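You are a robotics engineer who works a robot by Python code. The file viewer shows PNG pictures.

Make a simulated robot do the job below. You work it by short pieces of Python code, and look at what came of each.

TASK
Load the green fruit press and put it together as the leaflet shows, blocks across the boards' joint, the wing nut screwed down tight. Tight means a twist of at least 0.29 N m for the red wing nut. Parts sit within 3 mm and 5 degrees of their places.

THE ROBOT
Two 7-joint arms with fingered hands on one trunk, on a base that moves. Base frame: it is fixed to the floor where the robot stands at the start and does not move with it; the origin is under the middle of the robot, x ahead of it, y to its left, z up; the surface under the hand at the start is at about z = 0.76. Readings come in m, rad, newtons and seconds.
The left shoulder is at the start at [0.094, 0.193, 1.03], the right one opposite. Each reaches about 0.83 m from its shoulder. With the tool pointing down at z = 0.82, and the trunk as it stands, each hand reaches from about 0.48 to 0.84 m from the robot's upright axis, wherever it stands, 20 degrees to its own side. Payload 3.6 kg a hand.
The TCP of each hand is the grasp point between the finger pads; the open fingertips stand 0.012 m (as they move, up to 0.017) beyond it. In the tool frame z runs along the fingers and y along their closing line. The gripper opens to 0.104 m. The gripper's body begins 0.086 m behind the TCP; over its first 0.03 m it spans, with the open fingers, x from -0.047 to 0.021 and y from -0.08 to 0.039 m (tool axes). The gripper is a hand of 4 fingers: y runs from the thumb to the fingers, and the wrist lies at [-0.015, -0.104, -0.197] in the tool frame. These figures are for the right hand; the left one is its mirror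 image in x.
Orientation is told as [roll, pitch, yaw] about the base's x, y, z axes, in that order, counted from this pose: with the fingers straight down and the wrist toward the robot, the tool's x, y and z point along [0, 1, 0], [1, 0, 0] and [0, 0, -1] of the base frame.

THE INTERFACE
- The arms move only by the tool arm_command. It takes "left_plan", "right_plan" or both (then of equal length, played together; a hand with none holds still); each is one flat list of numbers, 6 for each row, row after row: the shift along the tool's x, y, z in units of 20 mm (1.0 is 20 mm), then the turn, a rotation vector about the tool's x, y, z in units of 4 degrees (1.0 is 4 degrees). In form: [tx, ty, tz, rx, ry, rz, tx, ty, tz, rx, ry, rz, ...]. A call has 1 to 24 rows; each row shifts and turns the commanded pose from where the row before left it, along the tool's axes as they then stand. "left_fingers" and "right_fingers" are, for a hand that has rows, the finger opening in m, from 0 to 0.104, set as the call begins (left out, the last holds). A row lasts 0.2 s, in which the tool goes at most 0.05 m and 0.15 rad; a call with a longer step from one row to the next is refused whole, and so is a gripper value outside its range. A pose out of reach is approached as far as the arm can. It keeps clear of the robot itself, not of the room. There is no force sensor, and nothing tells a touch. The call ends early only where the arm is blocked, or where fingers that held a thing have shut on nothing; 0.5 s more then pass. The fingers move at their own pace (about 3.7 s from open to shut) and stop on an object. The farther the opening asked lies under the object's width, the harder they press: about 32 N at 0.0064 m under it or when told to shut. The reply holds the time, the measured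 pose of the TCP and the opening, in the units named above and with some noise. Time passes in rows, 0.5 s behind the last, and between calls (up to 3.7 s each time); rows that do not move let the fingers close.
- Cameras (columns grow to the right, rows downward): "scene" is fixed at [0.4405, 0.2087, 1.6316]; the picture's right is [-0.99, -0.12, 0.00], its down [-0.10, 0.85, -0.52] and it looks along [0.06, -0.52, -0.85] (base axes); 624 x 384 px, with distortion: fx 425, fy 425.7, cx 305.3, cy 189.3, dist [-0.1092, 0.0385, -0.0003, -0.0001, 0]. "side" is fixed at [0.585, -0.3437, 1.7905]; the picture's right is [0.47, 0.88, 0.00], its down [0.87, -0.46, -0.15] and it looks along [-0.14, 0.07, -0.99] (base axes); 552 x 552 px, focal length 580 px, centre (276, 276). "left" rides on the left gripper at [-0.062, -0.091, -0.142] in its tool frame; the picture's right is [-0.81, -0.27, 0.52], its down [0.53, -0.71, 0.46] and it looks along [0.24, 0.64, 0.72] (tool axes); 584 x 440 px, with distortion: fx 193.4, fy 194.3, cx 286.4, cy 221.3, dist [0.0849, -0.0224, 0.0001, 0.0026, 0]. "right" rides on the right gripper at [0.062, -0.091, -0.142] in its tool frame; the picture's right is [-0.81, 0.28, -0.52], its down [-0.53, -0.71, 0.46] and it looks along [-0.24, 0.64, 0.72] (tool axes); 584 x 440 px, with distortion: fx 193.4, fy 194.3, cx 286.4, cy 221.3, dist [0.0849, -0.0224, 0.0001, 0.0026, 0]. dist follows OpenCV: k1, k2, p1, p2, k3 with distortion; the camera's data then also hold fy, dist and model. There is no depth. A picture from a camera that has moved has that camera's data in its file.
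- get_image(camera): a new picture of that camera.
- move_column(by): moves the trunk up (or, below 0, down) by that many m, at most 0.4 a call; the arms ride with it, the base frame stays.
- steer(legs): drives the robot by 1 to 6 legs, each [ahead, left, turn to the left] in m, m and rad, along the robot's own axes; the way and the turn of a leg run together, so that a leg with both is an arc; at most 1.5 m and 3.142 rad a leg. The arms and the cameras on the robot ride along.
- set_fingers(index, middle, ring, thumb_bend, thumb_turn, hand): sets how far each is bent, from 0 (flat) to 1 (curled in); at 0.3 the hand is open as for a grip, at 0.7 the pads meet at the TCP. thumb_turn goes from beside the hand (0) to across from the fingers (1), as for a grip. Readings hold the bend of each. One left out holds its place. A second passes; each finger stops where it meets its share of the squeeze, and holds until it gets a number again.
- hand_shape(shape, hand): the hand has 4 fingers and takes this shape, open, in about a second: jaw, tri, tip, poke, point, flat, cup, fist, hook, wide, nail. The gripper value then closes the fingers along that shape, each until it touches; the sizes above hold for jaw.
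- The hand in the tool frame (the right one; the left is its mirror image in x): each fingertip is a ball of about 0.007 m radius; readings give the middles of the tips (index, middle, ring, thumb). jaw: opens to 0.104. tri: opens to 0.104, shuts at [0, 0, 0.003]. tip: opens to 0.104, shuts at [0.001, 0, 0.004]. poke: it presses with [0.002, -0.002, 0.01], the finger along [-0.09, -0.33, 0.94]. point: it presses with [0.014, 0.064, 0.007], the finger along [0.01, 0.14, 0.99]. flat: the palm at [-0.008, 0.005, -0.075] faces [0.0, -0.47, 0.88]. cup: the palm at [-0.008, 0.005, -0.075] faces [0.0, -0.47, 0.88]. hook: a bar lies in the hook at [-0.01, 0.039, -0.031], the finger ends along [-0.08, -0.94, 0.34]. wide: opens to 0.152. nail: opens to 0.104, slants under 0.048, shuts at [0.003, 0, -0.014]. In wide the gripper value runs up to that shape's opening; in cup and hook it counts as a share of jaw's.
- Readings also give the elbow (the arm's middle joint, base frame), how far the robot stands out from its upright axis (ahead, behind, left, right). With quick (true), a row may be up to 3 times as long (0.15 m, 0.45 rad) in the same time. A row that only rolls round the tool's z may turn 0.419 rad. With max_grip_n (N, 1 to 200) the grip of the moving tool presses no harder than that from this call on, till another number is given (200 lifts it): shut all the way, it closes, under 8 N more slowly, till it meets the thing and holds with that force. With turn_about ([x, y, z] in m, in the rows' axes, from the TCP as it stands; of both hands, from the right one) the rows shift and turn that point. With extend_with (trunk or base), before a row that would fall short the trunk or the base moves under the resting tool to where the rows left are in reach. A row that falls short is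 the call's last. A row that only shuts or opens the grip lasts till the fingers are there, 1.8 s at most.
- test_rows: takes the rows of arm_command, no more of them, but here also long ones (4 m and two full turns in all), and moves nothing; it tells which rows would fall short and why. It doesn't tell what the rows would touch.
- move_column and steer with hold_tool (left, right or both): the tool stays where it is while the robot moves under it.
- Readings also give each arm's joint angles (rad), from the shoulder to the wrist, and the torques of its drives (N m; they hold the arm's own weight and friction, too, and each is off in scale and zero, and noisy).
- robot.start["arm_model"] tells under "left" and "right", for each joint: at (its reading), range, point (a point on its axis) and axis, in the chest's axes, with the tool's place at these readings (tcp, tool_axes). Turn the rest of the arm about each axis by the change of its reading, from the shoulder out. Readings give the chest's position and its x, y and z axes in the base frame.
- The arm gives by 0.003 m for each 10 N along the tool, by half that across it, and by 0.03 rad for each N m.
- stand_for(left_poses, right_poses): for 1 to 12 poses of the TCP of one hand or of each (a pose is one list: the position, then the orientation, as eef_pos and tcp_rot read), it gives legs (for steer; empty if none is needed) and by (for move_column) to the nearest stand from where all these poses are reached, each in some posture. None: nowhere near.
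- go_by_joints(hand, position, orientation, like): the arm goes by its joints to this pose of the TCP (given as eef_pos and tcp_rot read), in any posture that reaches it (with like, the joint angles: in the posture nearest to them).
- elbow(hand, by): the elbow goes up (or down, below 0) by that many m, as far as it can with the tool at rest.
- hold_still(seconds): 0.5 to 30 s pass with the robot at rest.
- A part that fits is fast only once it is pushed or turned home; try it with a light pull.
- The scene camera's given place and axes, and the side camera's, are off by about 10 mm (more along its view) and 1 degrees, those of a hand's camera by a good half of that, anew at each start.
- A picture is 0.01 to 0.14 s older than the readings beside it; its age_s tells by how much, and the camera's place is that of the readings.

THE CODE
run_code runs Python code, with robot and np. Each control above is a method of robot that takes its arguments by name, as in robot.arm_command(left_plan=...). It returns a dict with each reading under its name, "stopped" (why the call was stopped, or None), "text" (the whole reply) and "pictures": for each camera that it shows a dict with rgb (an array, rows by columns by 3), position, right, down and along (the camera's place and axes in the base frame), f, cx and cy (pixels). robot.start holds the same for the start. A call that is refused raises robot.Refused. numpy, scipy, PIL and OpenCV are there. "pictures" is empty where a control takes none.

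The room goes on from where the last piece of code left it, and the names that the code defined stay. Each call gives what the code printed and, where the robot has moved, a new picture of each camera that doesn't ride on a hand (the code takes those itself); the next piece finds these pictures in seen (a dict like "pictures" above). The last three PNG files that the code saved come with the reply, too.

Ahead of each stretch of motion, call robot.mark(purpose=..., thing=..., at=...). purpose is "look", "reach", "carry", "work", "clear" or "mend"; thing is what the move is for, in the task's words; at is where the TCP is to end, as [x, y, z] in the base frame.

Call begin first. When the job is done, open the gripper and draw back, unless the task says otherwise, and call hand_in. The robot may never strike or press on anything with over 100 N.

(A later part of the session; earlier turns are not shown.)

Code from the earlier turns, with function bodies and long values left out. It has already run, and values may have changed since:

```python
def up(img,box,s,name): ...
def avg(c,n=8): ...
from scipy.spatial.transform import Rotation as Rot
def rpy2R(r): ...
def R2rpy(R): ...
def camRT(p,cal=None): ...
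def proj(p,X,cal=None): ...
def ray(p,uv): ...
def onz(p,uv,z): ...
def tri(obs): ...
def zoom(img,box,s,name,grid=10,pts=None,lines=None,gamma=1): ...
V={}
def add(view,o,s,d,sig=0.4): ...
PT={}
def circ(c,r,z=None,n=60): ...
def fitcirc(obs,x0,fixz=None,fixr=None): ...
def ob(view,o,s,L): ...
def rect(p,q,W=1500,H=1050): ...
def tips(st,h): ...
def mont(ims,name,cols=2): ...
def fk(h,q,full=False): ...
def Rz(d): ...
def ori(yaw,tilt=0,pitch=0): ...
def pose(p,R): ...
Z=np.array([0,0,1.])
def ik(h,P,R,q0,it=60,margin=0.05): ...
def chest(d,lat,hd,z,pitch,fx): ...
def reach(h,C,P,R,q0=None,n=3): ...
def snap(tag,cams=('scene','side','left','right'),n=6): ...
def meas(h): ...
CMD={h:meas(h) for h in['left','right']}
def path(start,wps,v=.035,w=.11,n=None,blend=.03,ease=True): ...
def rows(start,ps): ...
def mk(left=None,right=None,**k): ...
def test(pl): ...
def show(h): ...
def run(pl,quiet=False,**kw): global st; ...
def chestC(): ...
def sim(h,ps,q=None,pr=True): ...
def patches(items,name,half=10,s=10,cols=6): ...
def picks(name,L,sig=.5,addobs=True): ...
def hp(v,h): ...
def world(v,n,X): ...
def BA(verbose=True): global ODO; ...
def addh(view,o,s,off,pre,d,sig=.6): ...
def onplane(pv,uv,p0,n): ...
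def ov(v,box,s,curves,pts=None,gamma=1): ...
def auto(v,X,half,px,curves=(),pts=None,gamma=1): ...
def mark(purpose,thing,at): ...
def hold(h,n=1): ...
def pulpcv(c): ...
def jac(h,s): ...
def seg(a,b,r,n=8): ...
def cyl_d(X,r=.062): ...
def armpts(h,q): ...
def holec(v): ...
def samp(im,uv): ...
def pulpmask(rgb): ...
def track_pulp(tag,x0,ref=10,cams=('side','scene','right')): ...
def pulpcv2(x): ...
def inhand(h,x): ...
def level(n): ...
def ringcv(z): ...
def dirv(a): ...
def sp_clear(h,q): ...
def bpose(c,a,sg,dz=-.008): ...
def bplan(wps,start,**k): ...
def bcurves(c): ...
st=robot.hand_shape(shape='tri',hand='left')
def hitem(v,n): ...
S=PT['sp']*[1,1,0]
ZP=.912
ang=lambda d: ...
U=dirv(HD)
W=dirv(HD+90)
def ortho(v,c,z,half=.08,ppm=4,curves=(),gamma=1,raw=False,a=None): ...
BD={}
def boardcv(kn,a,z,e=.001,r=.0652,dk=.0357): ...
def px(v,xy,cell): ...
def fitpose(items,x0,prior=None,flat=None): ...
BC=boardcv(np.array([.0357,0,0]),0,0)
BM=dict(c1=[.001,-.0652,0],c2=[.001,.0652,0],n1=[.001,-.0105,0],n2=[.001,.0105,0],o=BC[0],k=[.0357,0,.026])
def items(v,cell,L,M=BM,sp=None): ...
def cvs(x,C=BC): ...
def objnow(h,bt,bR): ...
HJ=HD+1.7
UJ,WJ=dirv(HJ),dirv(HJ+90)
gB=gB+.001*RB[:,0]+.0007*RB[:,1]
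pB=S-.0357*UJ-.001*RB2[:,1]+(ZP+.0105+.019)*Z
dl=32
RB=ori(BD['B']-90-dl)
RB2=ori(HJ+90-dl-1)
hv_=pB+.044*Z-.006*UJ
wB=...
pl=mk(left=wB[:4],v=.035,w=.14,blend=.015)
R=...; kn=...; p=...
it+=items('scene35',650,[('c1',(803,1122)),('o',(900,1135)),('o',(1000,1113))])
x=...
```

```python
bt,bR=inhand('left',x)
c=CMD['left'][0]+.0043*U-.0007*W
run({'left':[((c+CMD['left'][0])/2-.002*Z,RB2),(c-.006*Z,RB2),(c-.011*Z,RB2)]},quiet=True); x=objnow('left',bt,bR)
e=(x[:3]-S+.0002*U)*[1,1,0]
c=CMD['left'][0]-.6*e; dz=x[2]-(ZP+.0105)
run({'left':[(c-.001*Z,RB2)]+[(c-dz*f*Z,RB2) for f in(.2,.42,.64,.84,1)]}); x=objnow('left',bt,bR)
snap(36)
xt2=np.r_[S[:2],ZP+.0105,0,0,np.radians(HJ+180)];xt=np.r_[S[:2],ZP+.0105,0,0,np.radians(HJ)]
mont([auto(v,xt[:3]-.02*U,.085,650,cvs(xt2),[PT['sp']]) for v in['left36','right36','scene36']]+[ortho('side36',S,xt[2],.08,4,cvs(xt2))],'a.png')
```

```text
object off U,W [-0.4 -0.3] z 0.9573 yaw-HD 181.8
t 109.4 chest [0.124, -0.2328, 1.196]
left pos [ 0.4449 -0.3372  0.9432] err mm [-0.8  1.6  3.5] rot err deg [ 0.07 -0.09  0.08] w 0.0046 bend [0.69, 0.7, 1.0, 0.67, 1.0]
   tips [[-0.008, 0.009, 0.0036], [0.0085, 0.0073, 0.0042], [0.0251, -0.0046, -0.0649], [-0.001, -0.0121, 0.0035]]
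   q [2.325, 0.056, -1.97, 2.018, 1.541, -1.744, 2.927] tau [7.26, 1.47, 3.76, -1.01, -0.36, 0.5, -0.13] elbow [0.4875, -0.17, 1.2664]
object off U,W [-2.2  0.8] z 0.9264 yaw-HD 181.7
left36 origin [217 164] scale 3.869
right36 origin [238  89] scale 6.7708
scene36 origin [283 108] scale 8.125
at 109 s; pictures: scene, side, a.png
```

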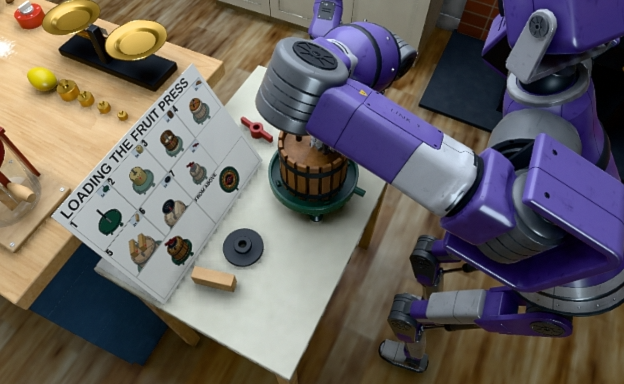

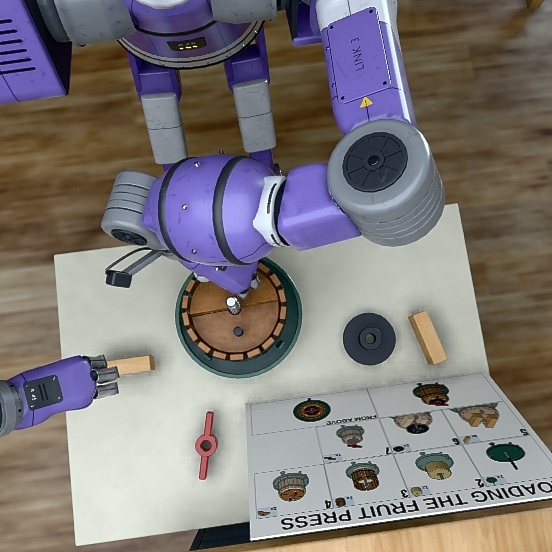

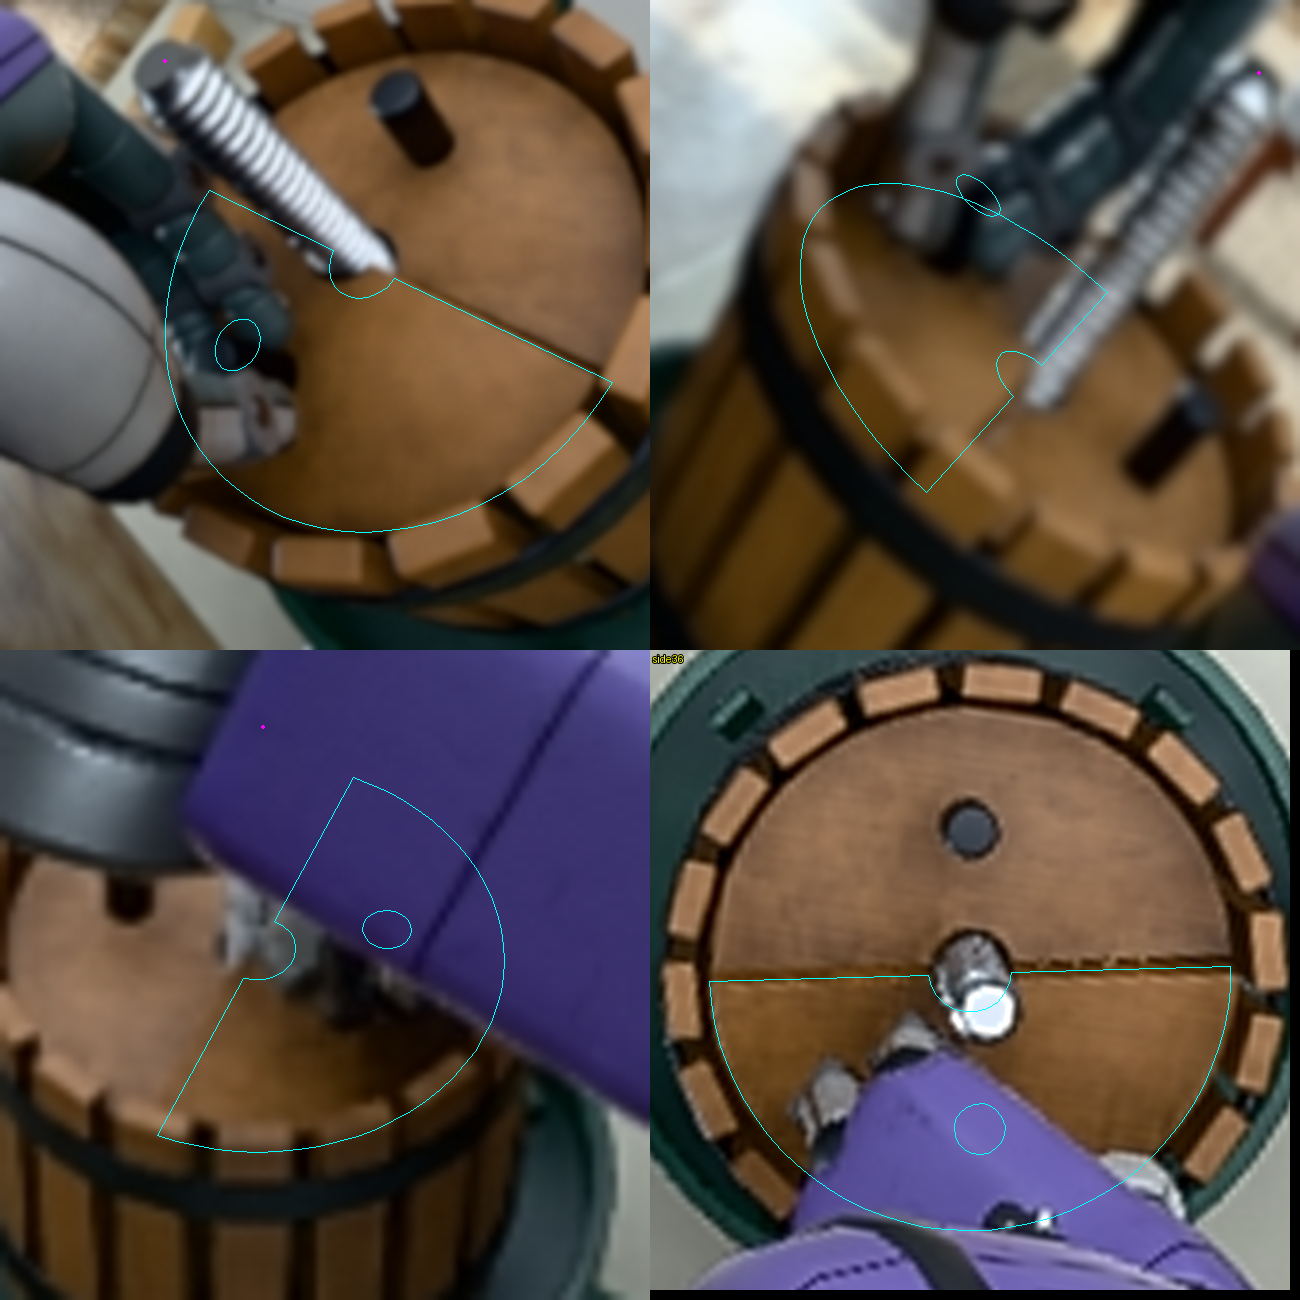

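```python
c=CMD['left'][0]+.003*Z
mark('clear','board',c+.05*Z)
run({'left':[(c,RB2)]*3},left_fingers=.024,quiet=True)
LC=np.mean([PT[k] for k in('L1','L2','L3','L4')],0); La=ang(PT['L3']+PT['L4']-PT['L1']-PT['L2'])
RC=np.mean([PT[k] for k in('R1','R2','R3','R4')],0); Ra=ang(PT['R3']+PT['R2']-PT['R1']-PT['R4'])
print(LC,La,RC,Ra,[np.linalg.norm(PT[a]-PT[b]).round(4) for a,b in[('L1','L4'),('L2','L3'),('L1','L2'),('L3','L4'),('R1','R2'),('R3','R4'),('R2','R3'),('R1','R4')]])
pl=mk(left=[(c+.045*Z-.008*UJ,RB2,.02),(c+.055*Z-.016*UJ+.09*WJ,RB2),(np.array([.56,-.215,.99]),ori(25)),(np.r_[LC[:2],.87]+[-.005,0,0],ori(La+14))],v=.036,w=.135,blend=.012)
r=test(pl)
if 'every row' in r['text']:
    run({'left':pl['left'][:5]},quiet=True)
    mark('reach','block',LC-.008*Z)
    run({'left':pl['left'][5:]},left_fingers=.104); snap(37,n=12)
    mont([ortho(v,S,ZP+.0105,.08,4,cvs(xt)+cvs(xt2)) for v in['side37','scene37']],'a.png')
    zoom(V['left37'],(0,0,584,440),2,'l.png')
```

```text
[ 0.6675 -0.0822  0.7973] -6.787738059997392 [ 0.4644 -0.5604  0.7982] 69.23273697992424 [np.float64(0.089), np.float64(0.0884), np.float64(0.0249), np.float64(0.025), np.float64(0.0888), np.float64(0.089), np.float64(0.0247), np.float64(0.0246)]
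15 rows: every row is in reach
left fingertips at the last pose, as now bent (base frame): [[0.679, -0.087, 0.868], [0.68, -0.069, 0.866], [0.655, -0.057, 0.931], [0.642, -0.083, 0.867]]
t 114.4 chest [0.124, -0.2328, 1.1951]
left pos [ 0.6625 -0.0798  0.8703] err mm [0.  2.4 0.3] rot err deg [ 0.07 -0.11 -0.05] w 0.0961 bend [0.31, 0.3, 0.95, 0.34, 0.97]
   tips [[-0.0095, 0.0583, 0.0025], [0.0079, 0.0594, 0.0042], [0.025, -0.0067, -0.0549], [-0.0001, -0.059, 0.0027]]
   q [2.152, 1.178, -2.117, 2.014, 0.698, -1.1, 1.648] tau [8.34, -1.9, 7.01, 0.54, -0.46, -0.06, -0.11] elbow [0.4369, 0.1558, 1.1869]
at 118 s; pictures: scene, side, a.png, l.png
```

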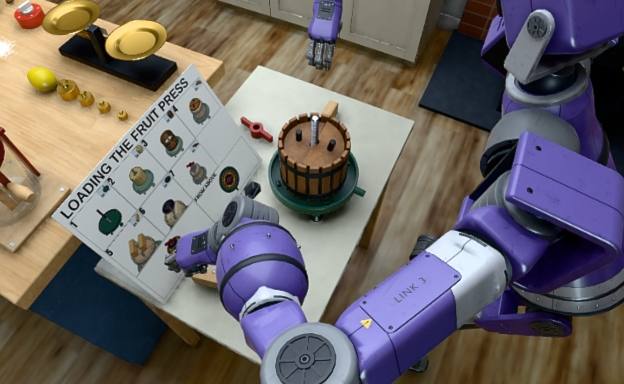

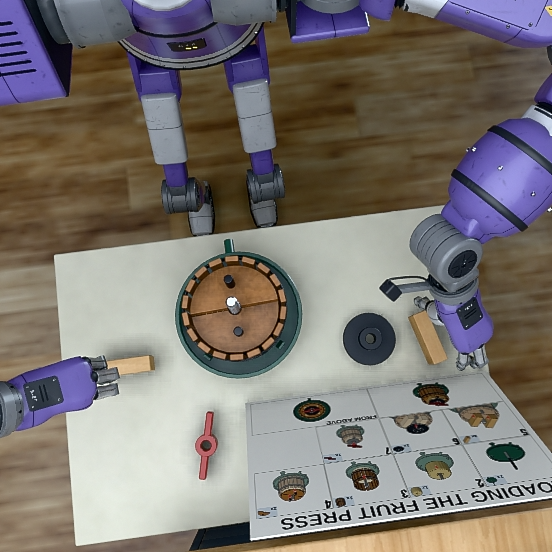

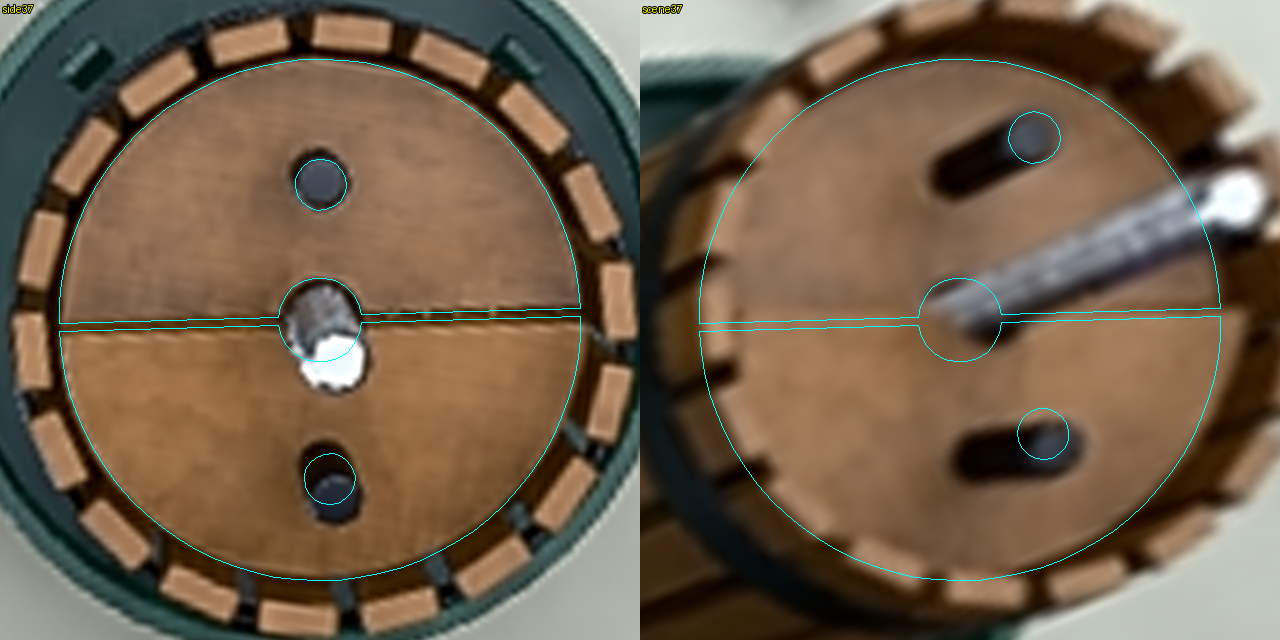

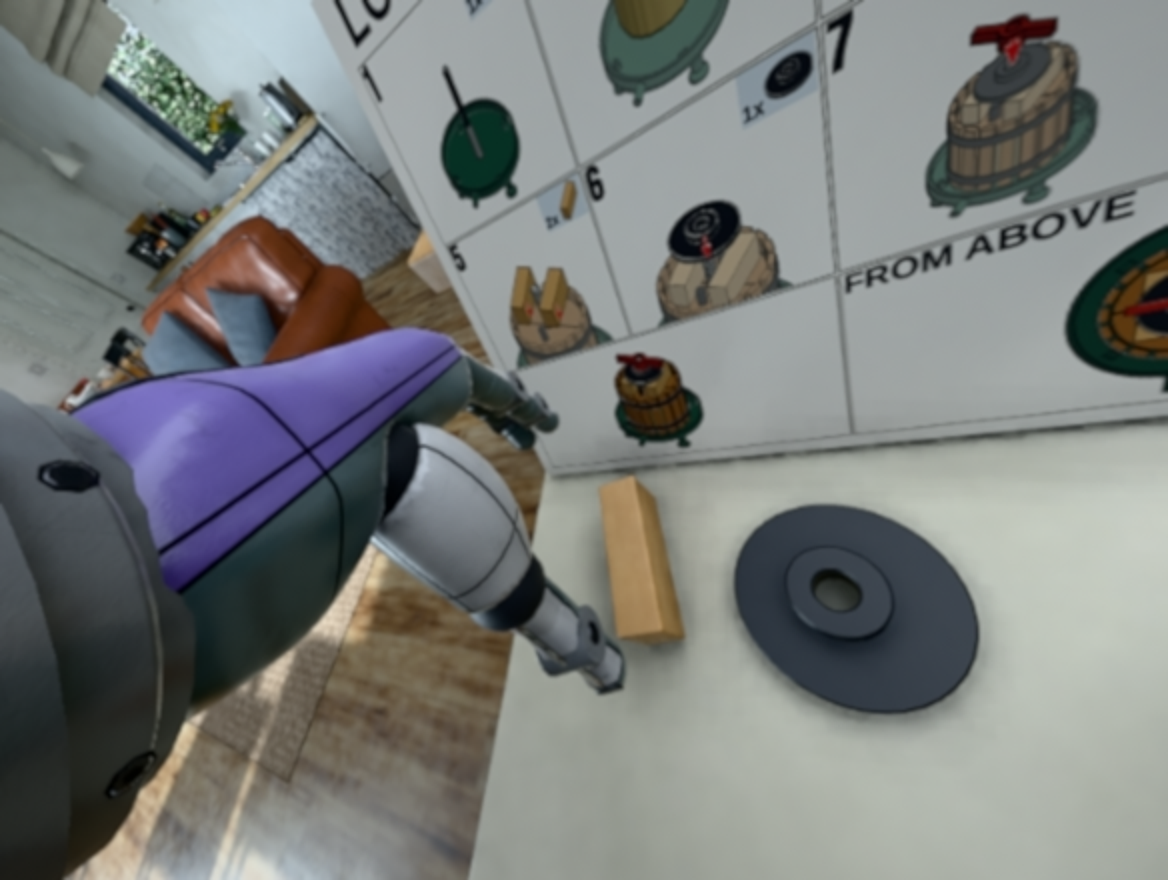

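```python
mont([auto(v,xt[:3]-.015*U,.08,700,[],gamma=.8) for v in['side37','scene37','right37']]+[auto('side33',xt[:3]-.015*U,.08,700,[],gamma=.8)],'a.png')
```

```text
side37 origin [181 245] scale 6.6038
scene37 origin [284 110] scale 9.4595
right37 origin [242  94] scale 7.7778
side33 origin [181 245] scale 6.6038
at 118 s; pictures: a.png
```

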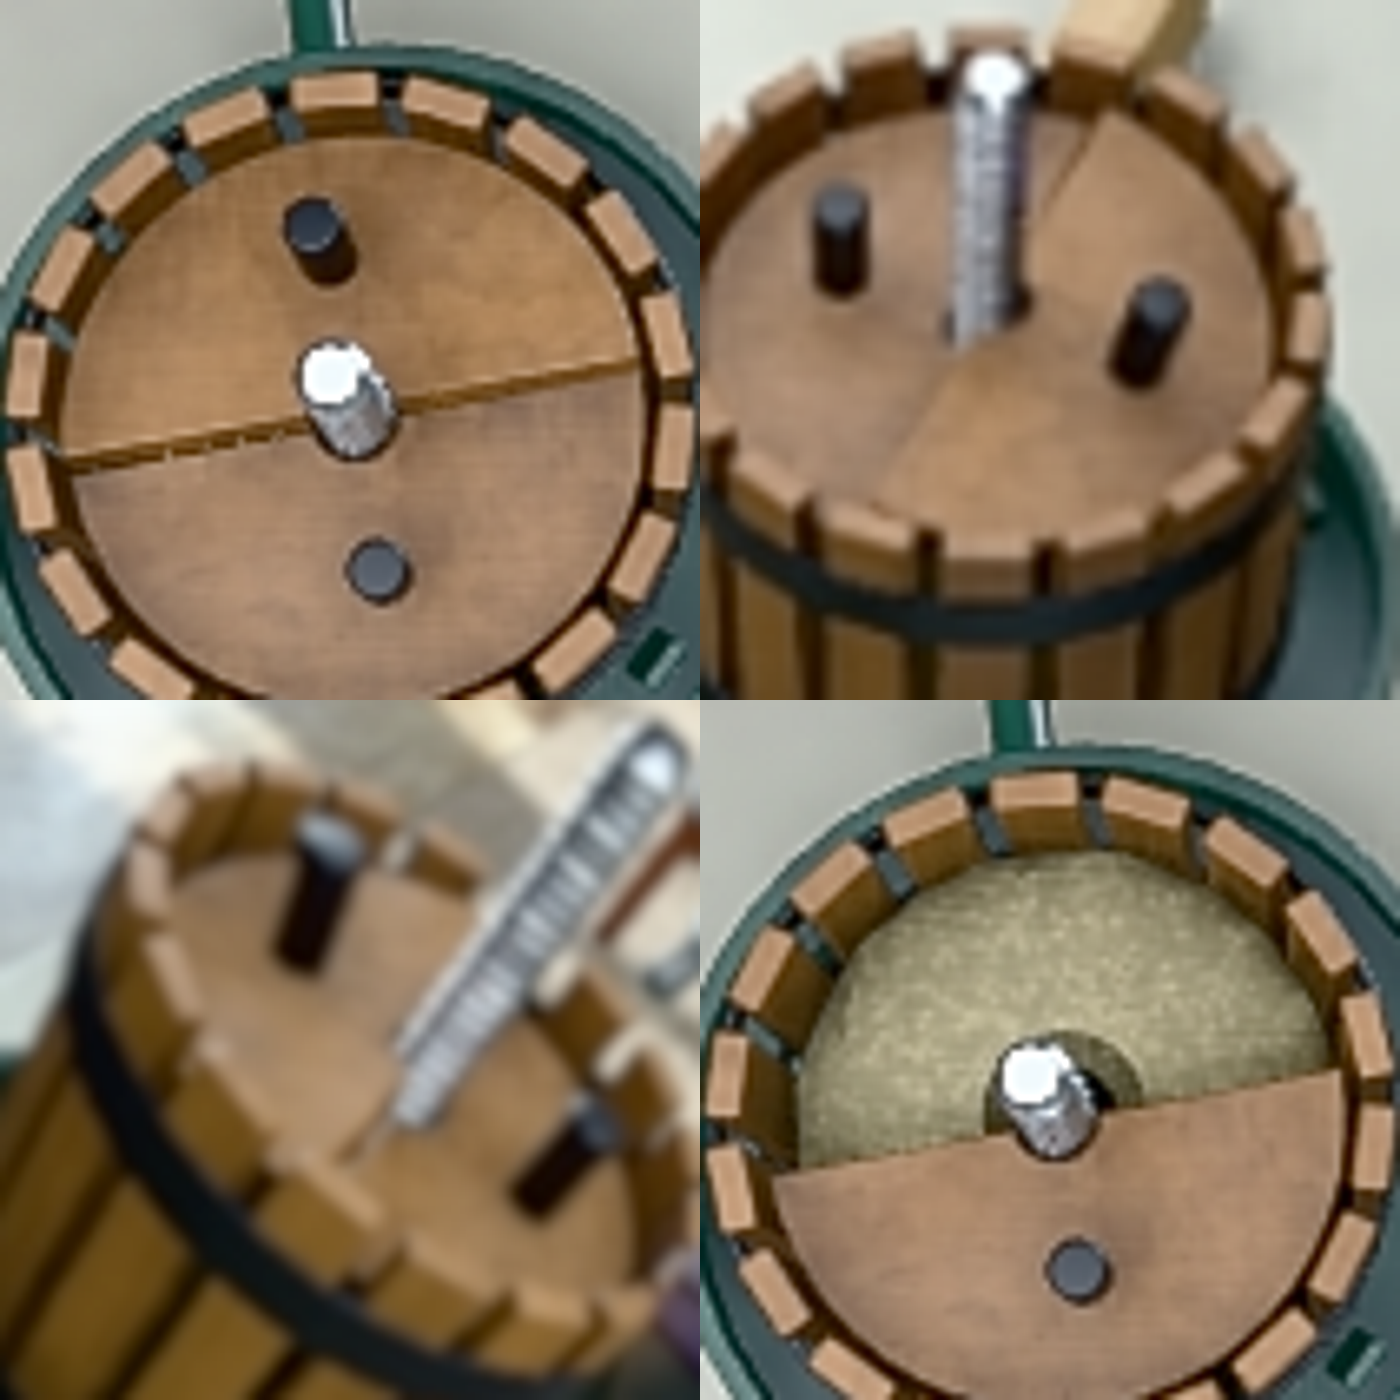

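```python
BM['kb']=[.0357,0,0]
it=items('side37',700,[('k',(313,224)),('c2',(62,458)),('c1',(632,352))]+[('o',q) for q in[(330,138),(200,182),(100,290),(480,160),(590,250),(180,434),(520,373)]],sp=(333,376))
it+=items('scene37',700,[('k',(1162,298)),('c2',(1107,106))]+[('o',q) for q in[(1200,172),(1267,300)]],sp=(996,76))
it+=items('right37',700,[('k',(330,838)),('o',(230,858)),('o',(440,900))],sp=(668,743))
xB=fitpose(it,np.r_[S[:2],ZP+.018,0,0,np.radians(HJ+180)])
it=items('side37',700,[('k',(379,571)),('c1',(75,479)),('c2',(639,371))]+[('o',q) for q in[(125,600),(200,668),(620,540),(530,655),(200,454),(520,393)]],sp=(333,376))
it+=items('scene37',700,[('k',(839,206)),('o',(800,150)),('o',(730,210))],sp=(996,76))
it+=items('right37',700,[('k',(598,1124))],sp=(668,743))
xA=fitpose(it,xt,flat=(ZP+.0105,.01))
mont([auto(v,xt[:3]-.015*U,.08,700,cvs(xB,BC+[BC[0]-.0105*Z])+cvs(xA),gamma=.8) for v in['side37','scene37','right37']],'a.png')
for m in[[.001,-.065,-.0105],[.001,.065,-.0105],[.0105,0,-.0105],[.065,0,0],[.06,0,-.0105]]:
    X=cvs(xB,[np.array([m])])[0][0]-S; print(np.round([X@UJ,X@WJ,X[2]],4))
```

```text
side37 shift [-0.4291 -0.2991]
scene37 shift [ 0.0988 -0.56  ]
right37 shift [-0.5313 -0.5492]
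off U,W mm [-0.9 -1.2] z 0.9351 yaw-HD 180.9 normal U,W deg [-10.8  -2.9] rms 0.76 sd [0.4 0.4 1.1] [1.7 1.3 0.5]
side37 shift [-0.4291 -0.2991]
scene37 shift [ 0.0988 -0.56  ]
right37 shift [-0.5313 -0.5492]
off U,W mm [ 0.5 -0.6] z 0.9241 yaw-HD 2.2 normal U,W deg [-0.  0.] rms 0.69 sd [0.3 0.4 1.4] [0.1 0.1 0.4]
side37 origin [181 245] scale 6.6038
scene37 origin [284 110] scale 9.4595
right37 origin [242  94] scale 7.7778
[0.0004 0.0642 0.9277]
[-0.0003 -0.0657  0.9216]
[-0.0092 -0.0006  0.9228]
[-0.0647 -0.0003  0.9228]
[-0.0578  0.0001  0.9135]
at 118 s; pictures: a.png
```

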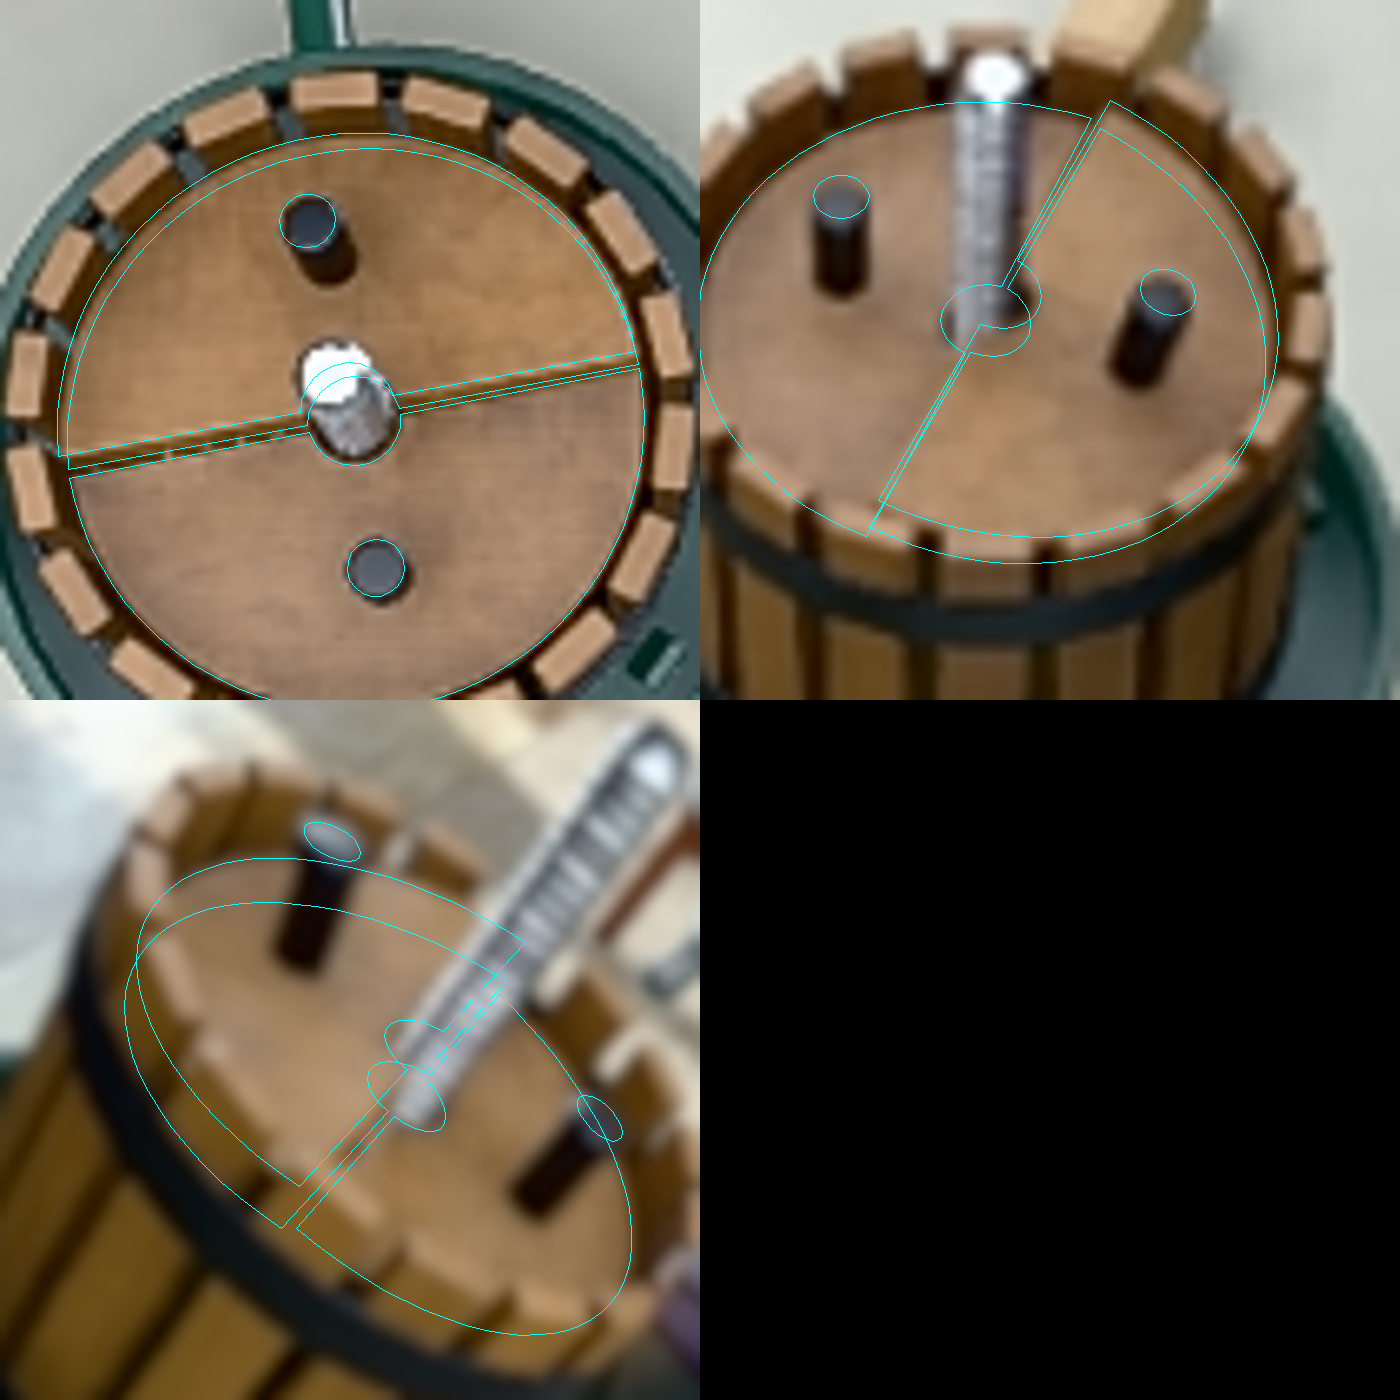

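```python
k_=cvs(xB,[np.array([[.0357,0,.016]])])[0][0]
gm_=k_+.0045*Z-.001*RB2[:,1]-[0,.0008,0]
print(gm_)
mark('mend','board',gm_)
pl=mk(left=[(np.array([.56,-.215,.99]),ori(25)),(gm_+.05*Z-.012*UJ+.09*WJ,RB2),(gm_+.035*Z-.006*UJ,RB2,.025)],v=.033,blend=.012)
run(pl,left_fingers=.028)
snap(38)
mont([auto(v,k_,.07,650,cvs(xB),tips(st,'left')) for v in['left38','right38']],'a.png')
```

```text
[ 0.4438 -0.3398  0.9486]
t 121.1 chest [0.1249, -0.2317, 1.1953]
left pos [ 0.4384 -0.3374  0.9838] err mm [0.3 0.5 0.2] rot err deg [ 0.36 -0.08 -0.1 ] w 0.0267 bend [0.59, 0.59, 0.95, 0.59, 1.0]
   tips [[-0.0092, 0.0204, 0.005], [0.0102, 0.0212, 0.0037], [0.025, -0.0067, -0.0549], [0.0007, -0.0219, 0.0029]]
   q [2.456, 0.059, -1.934, 2.047, 1.665, -1.728, 2.899] tau [9.34, 2.59, 5.97, -1.07, -0.12, -0.56, -0.21] elbow [0.4798, -0.1677, 1.304]
left38 origin [237 200] scale 4.9242
right38 origin [241  76] scale 7.7381
at 121 s; pictures: scene, side, a.png
```

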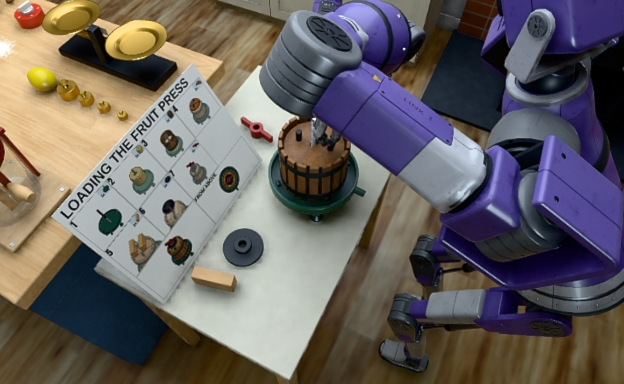

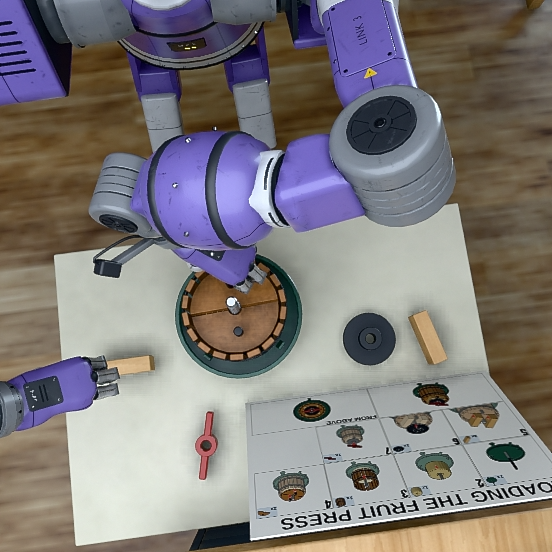

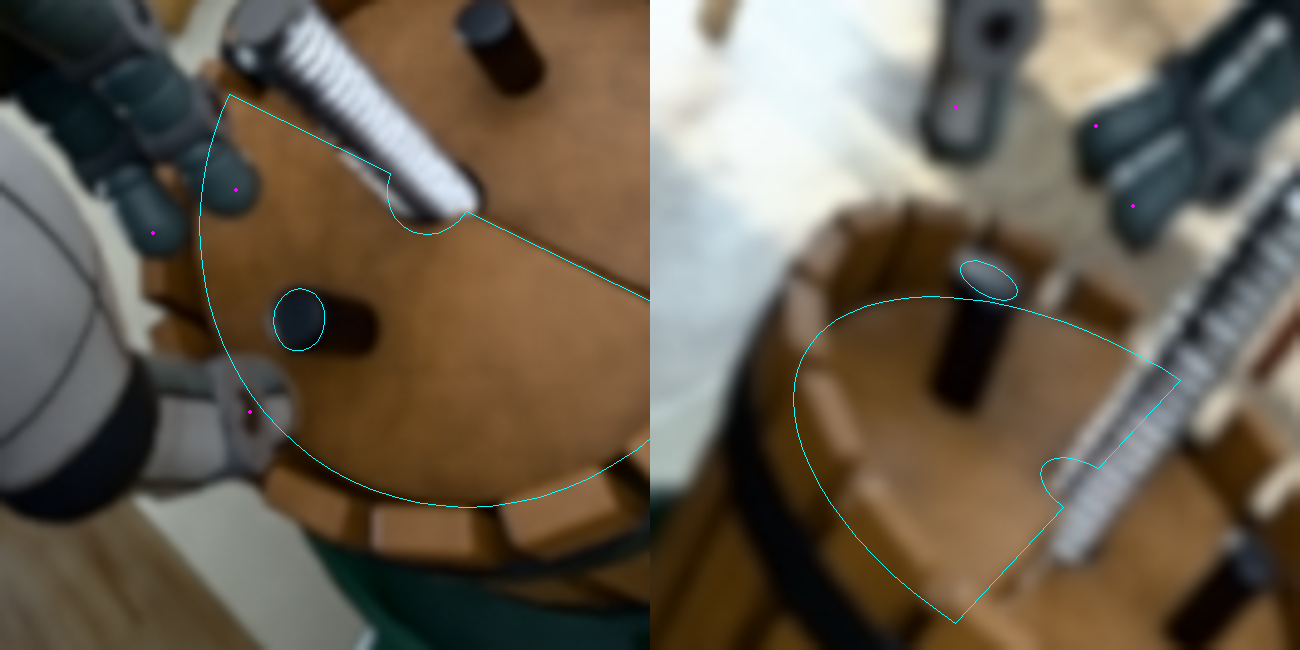

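```python
run(mk(left=[(gm_+.0008*UJ,RB2)],v=.012),left_fingers=.022,quiet=True)
run(hold('left',1),left_fingers=0.)
p0=meas('left')[0]; c=CMD['left'][0]; RB3=Rz(1.2)@RB2
run({'left':[(c+.001*Z-.001*UJ,RB2),(c+.0015*Z-.0032*UJ+.0006*WJ,RB3),(c+.001*Z-.0032*UJ+.0006*WJ,RB3)]})
d=meas('left')[0]-p0; print(d@UJ,d@WJ,d[2])
snap(39)
mont([auto(v,k_,.08,650,cvs(xB)) for v in['left39','right39']]+[ortho(v,S,ZP+.0105,.08,4,gamma=.8) for v in['side38','side39']],'a.png')
```

```text
t 124.0 chest [0.1248, -0.2316, 1.1953]
left pos [ 0.4454 -0.339   0.9497] err mm [0.9 1.  1.1] rot err deg [ 0.16 -0.02 -0.21] w 0.0019 bend [0.7, 0.67, 0.98, 0.69, 1.0]
   tips [[-0.009, 0.0077, 0.0037], [0.0085, 0.0098, 0.0042], [0.0243, -0.0073, -0.059], [0.0004, -0.0123, 0.0041]]
   q [2.384, 0.038, -1.998, 2.021, 1.585, -1.691, 2.916] tau [9.95, 2.03, 5.54, -1.02, -0.21, -0.63, -0.14] elbow [0.4816, -0.1726, 1.2817]
t 125.0 chest [0.125, -0.2318, 1.1954]
left pos [ 0.4428 -0.3373  0.9501] err mm [1.1 1.2 0.5] rot err deg [ 0.07 -0.09 -0.15] w 0.0019 bend [0.7, 0.67, 1.0, 0.69, 1.0]
   tips [[-0.009, 0.0077, 0.0037], [0.0085, 0.0098, 0.0042], [0.0247, -0.0048, -0.0653], [-0.0007, -0.0118, 0.0039]]
   q [2.398, 0.03, -2.005, 2.023, 1.609, -1.681, 2.941] tau [9.57, 2.53, 5.68, -0.43, 0.47, -0.76, -0.29] elbow [0.4804, -0.1718, 1.2865]
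-0.0029980758328048127 0.0008133518923269336 0.00039999999999995595
left39 origin [197 172] scale 3.7791
right39 origin [235  70] scale 6.7708
at 125 s; pictures: scene, side, a.png
```

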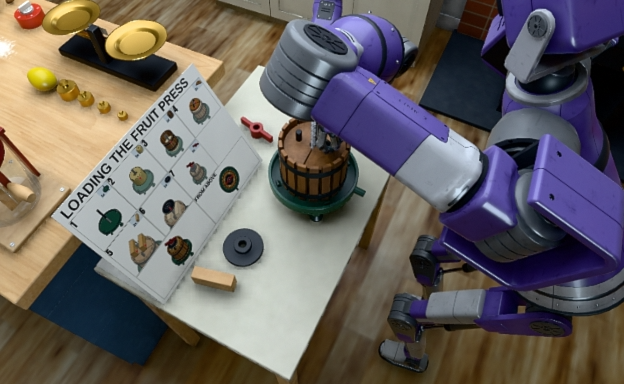

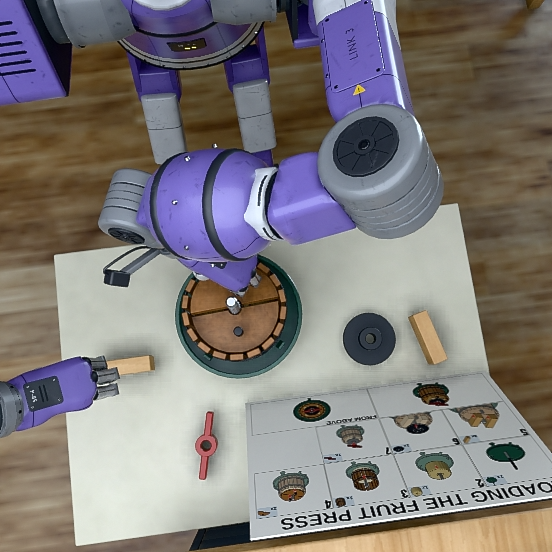

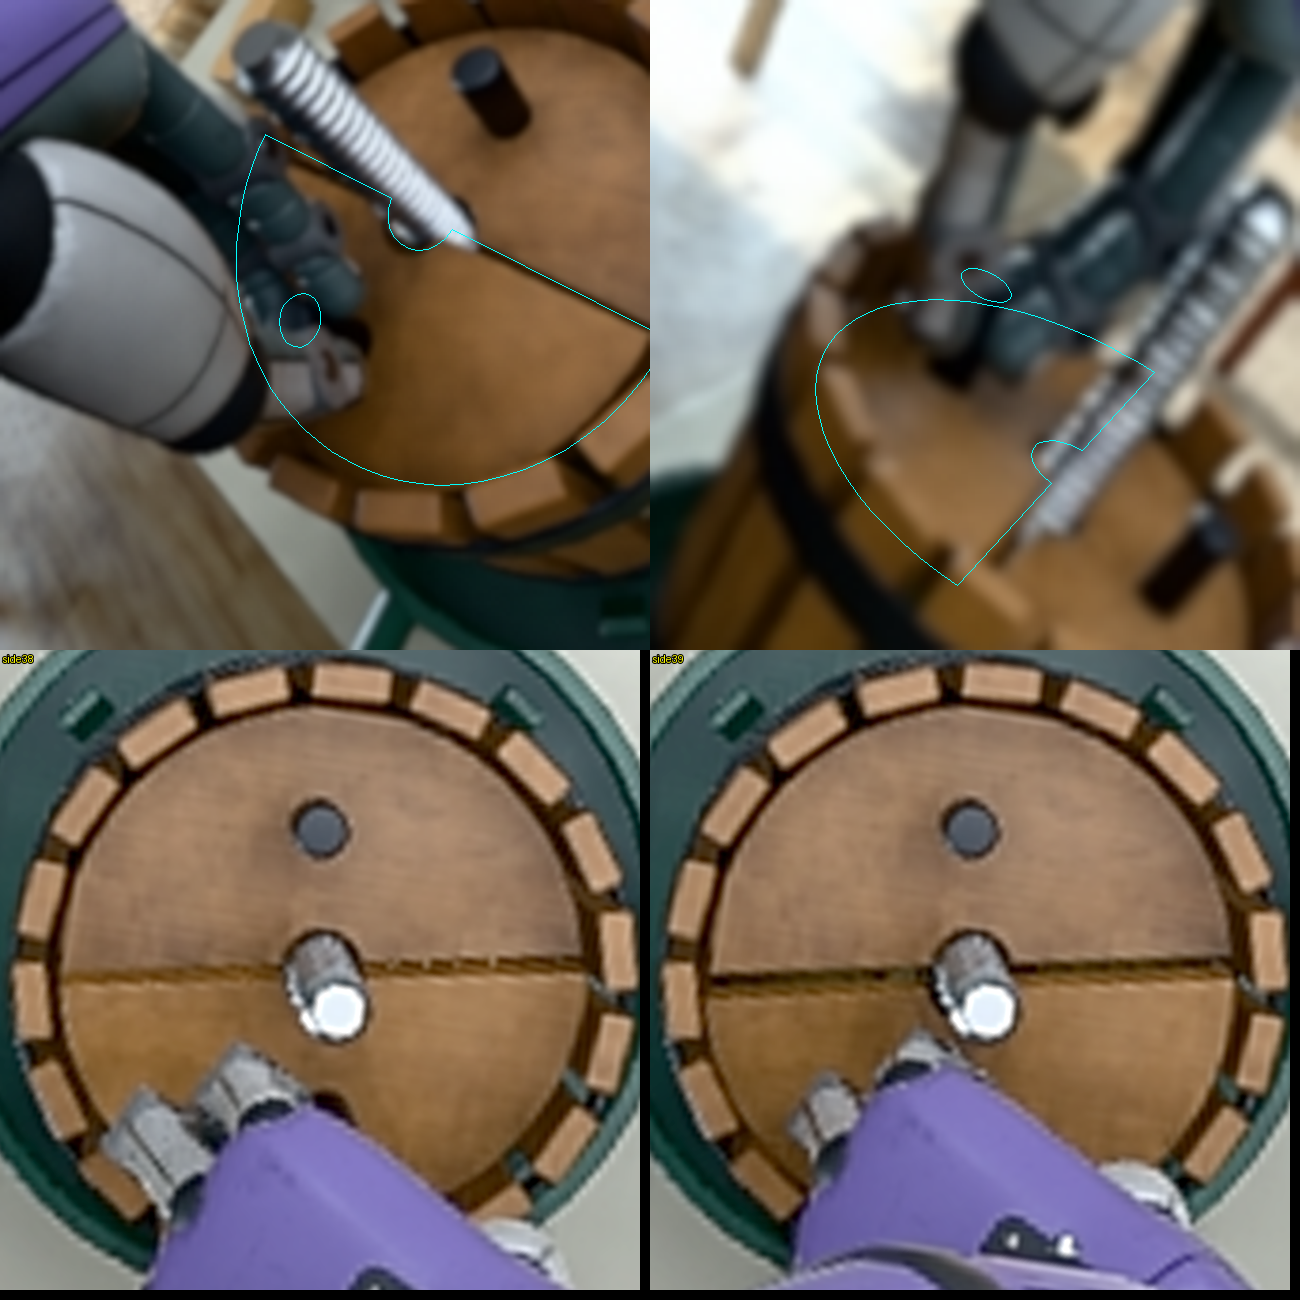

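```python
c=CMD['left'][0]
run({'left':[(c-.0005*Z,RB3),(c-.0005*Z,RB3),(c,RB3)]},left_fingers=.022)
snap(40)
mont([auto(v,k_,.08,650,cvs(xt2)) for v in['left40','right40']]+[ortho(v,S,ZP+.0105,.08,4,cv_,gamma=.8) for v,cv_ in[('side40',[]),('side40',cvs(xt2))]],'a.png')
```

```text
t 126.6 chest [0.1249, -0.2316, 1.1954]
left pos [ 0.4414 -0.3376  0.9489] err mm [-0.3  0.9 -0.7] rot err deg [ 0.12 -0.05 -0.15] w 0.0221 bend [0.61, 0.62, 0.95, 0.61, 1.0]
   tips [[-0.0088, 0.0178, 0.0037], [0.0085, 0.0179, 0.0041], [0.0249, -0.0079, -0.0561], [0.0002, -0.0195, 0.0028]]
   q [2.396, 0.028, -2.007, 2.021, 1.607, -1.681, 2.941] tau [9.88, 2.71, 5.83, -0.78, -0.04, -0.65, -0.14] elbow [0.4815, -0.1755, 1.2822]
left40 origin [196 171] scale 3.7356
right40 origin [235  70] scale 6.7708
at 127 s; pictures: scene, side, a.png
```

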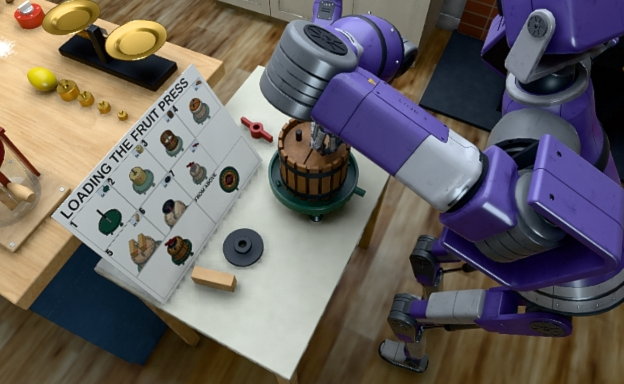

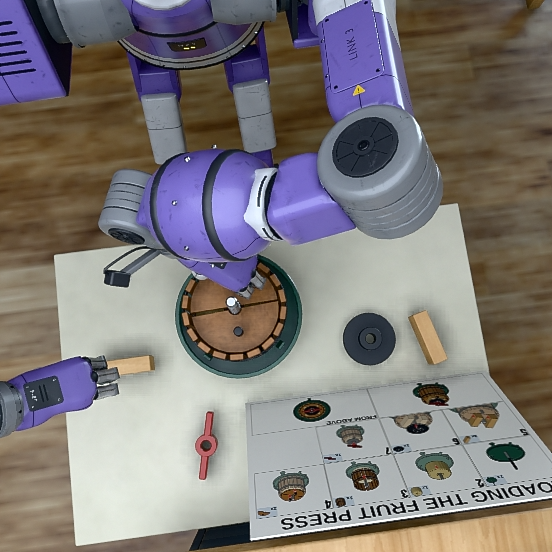

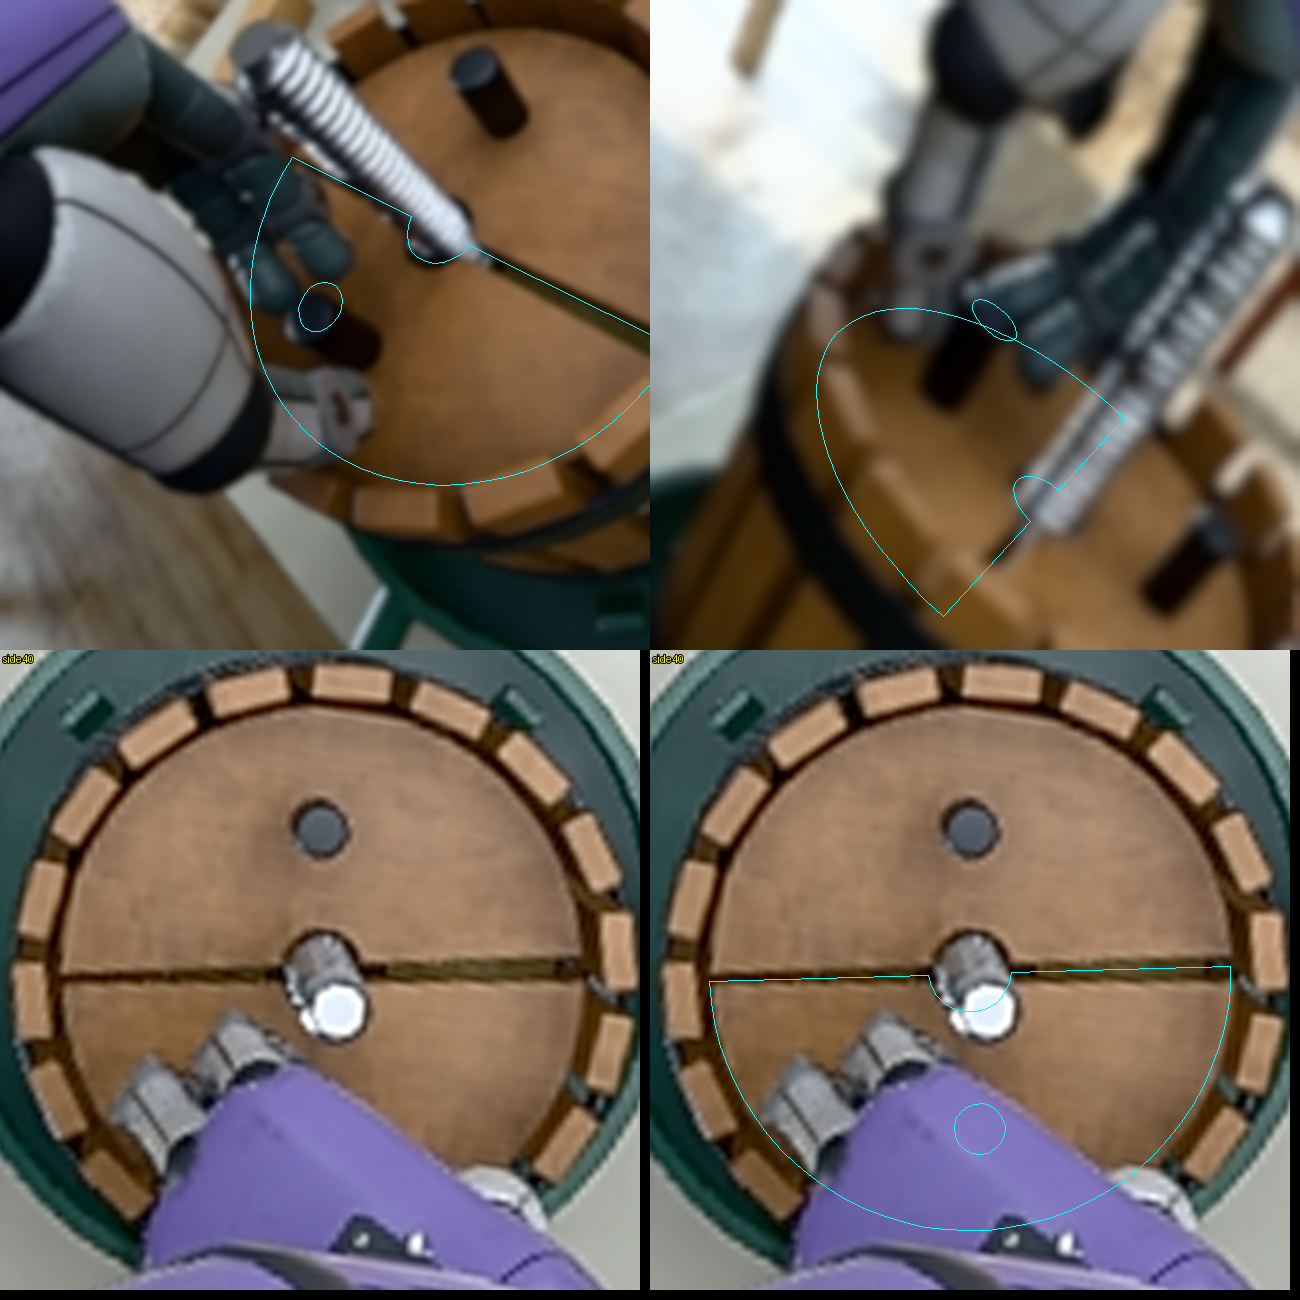

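```python
k2=onz(V['left40'],px('left40',(312,318),650),.9492); kA=onz(V['left40'],px('left40',(474,68),650),.9492); sp_=onz(V['left40'],px('left40',(262,48),650),1.008)
for X in(k2,kA,sp_): print(np.round([(X-S)@UJ,(X-S)@WJ],4))
p,R=meas('left'); print(R.T@(k2-p))
c=np.r_[(k2-.001*R[:,1])[:2],.9445]-[.0003,.0009,0]
print((c-CMD['left'][0])@UJ,(c-CMD['left'][0])@WJ)
RB4=Rz(-1.0)@RB3
run(mk(left=[(c,RB4)],n=2),quiet=True)
run(hold('left',1),left_fingers=0.)
snap(41)
mont([auto(v,k_,.08,650,cvs(xt2)) for v in['left41','right41']]+[ortho(v,S,ZP+.0105,.08,4,cv_,gamma=.8) for v,cv_ in[('side41',[]),('side41',cvs(xt2))]],'a.png')
```

```text
[-0.039  -0.0004]
[ 0.0352 -0.0005]
[-0.0012 -0.0028]
[-0.0021  0.0028 -0.0003]
0.002148397452198984 0.00023513254954283337
t 129.0 chest [0.125, -0.2316, 1.1954]
left pos [ 0.4457 -0.3375  0.9442] err mm [ 1.9  1.4 -0.3] rot err deg [ 0.16 -0.02  0.16] w 0.0065 bend [0.68, 0.69, 0.99, 0.68, 1.0]
   tips [[-0.0093, 0.0099, 0.0042], [0.0093, 0.0085, 0.004], [0.0243, -0.0066, -0.0607], [-0.001, -0.0105, 0.0034]]
   q [2.389, 0.03, -2.018, 2.023, 1.588, -1.672, 2.932] tau [9.99, 2.06, 5.69, -0.9, -0.09, -0.72, -0.15] elbow [0.481, -0.1765, 1.2852]
left41 origin [192 170] scale 3.6517
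right41 origin [235  70] scale 6.7708
at 129 s; pictures: scene, side, a.png
```

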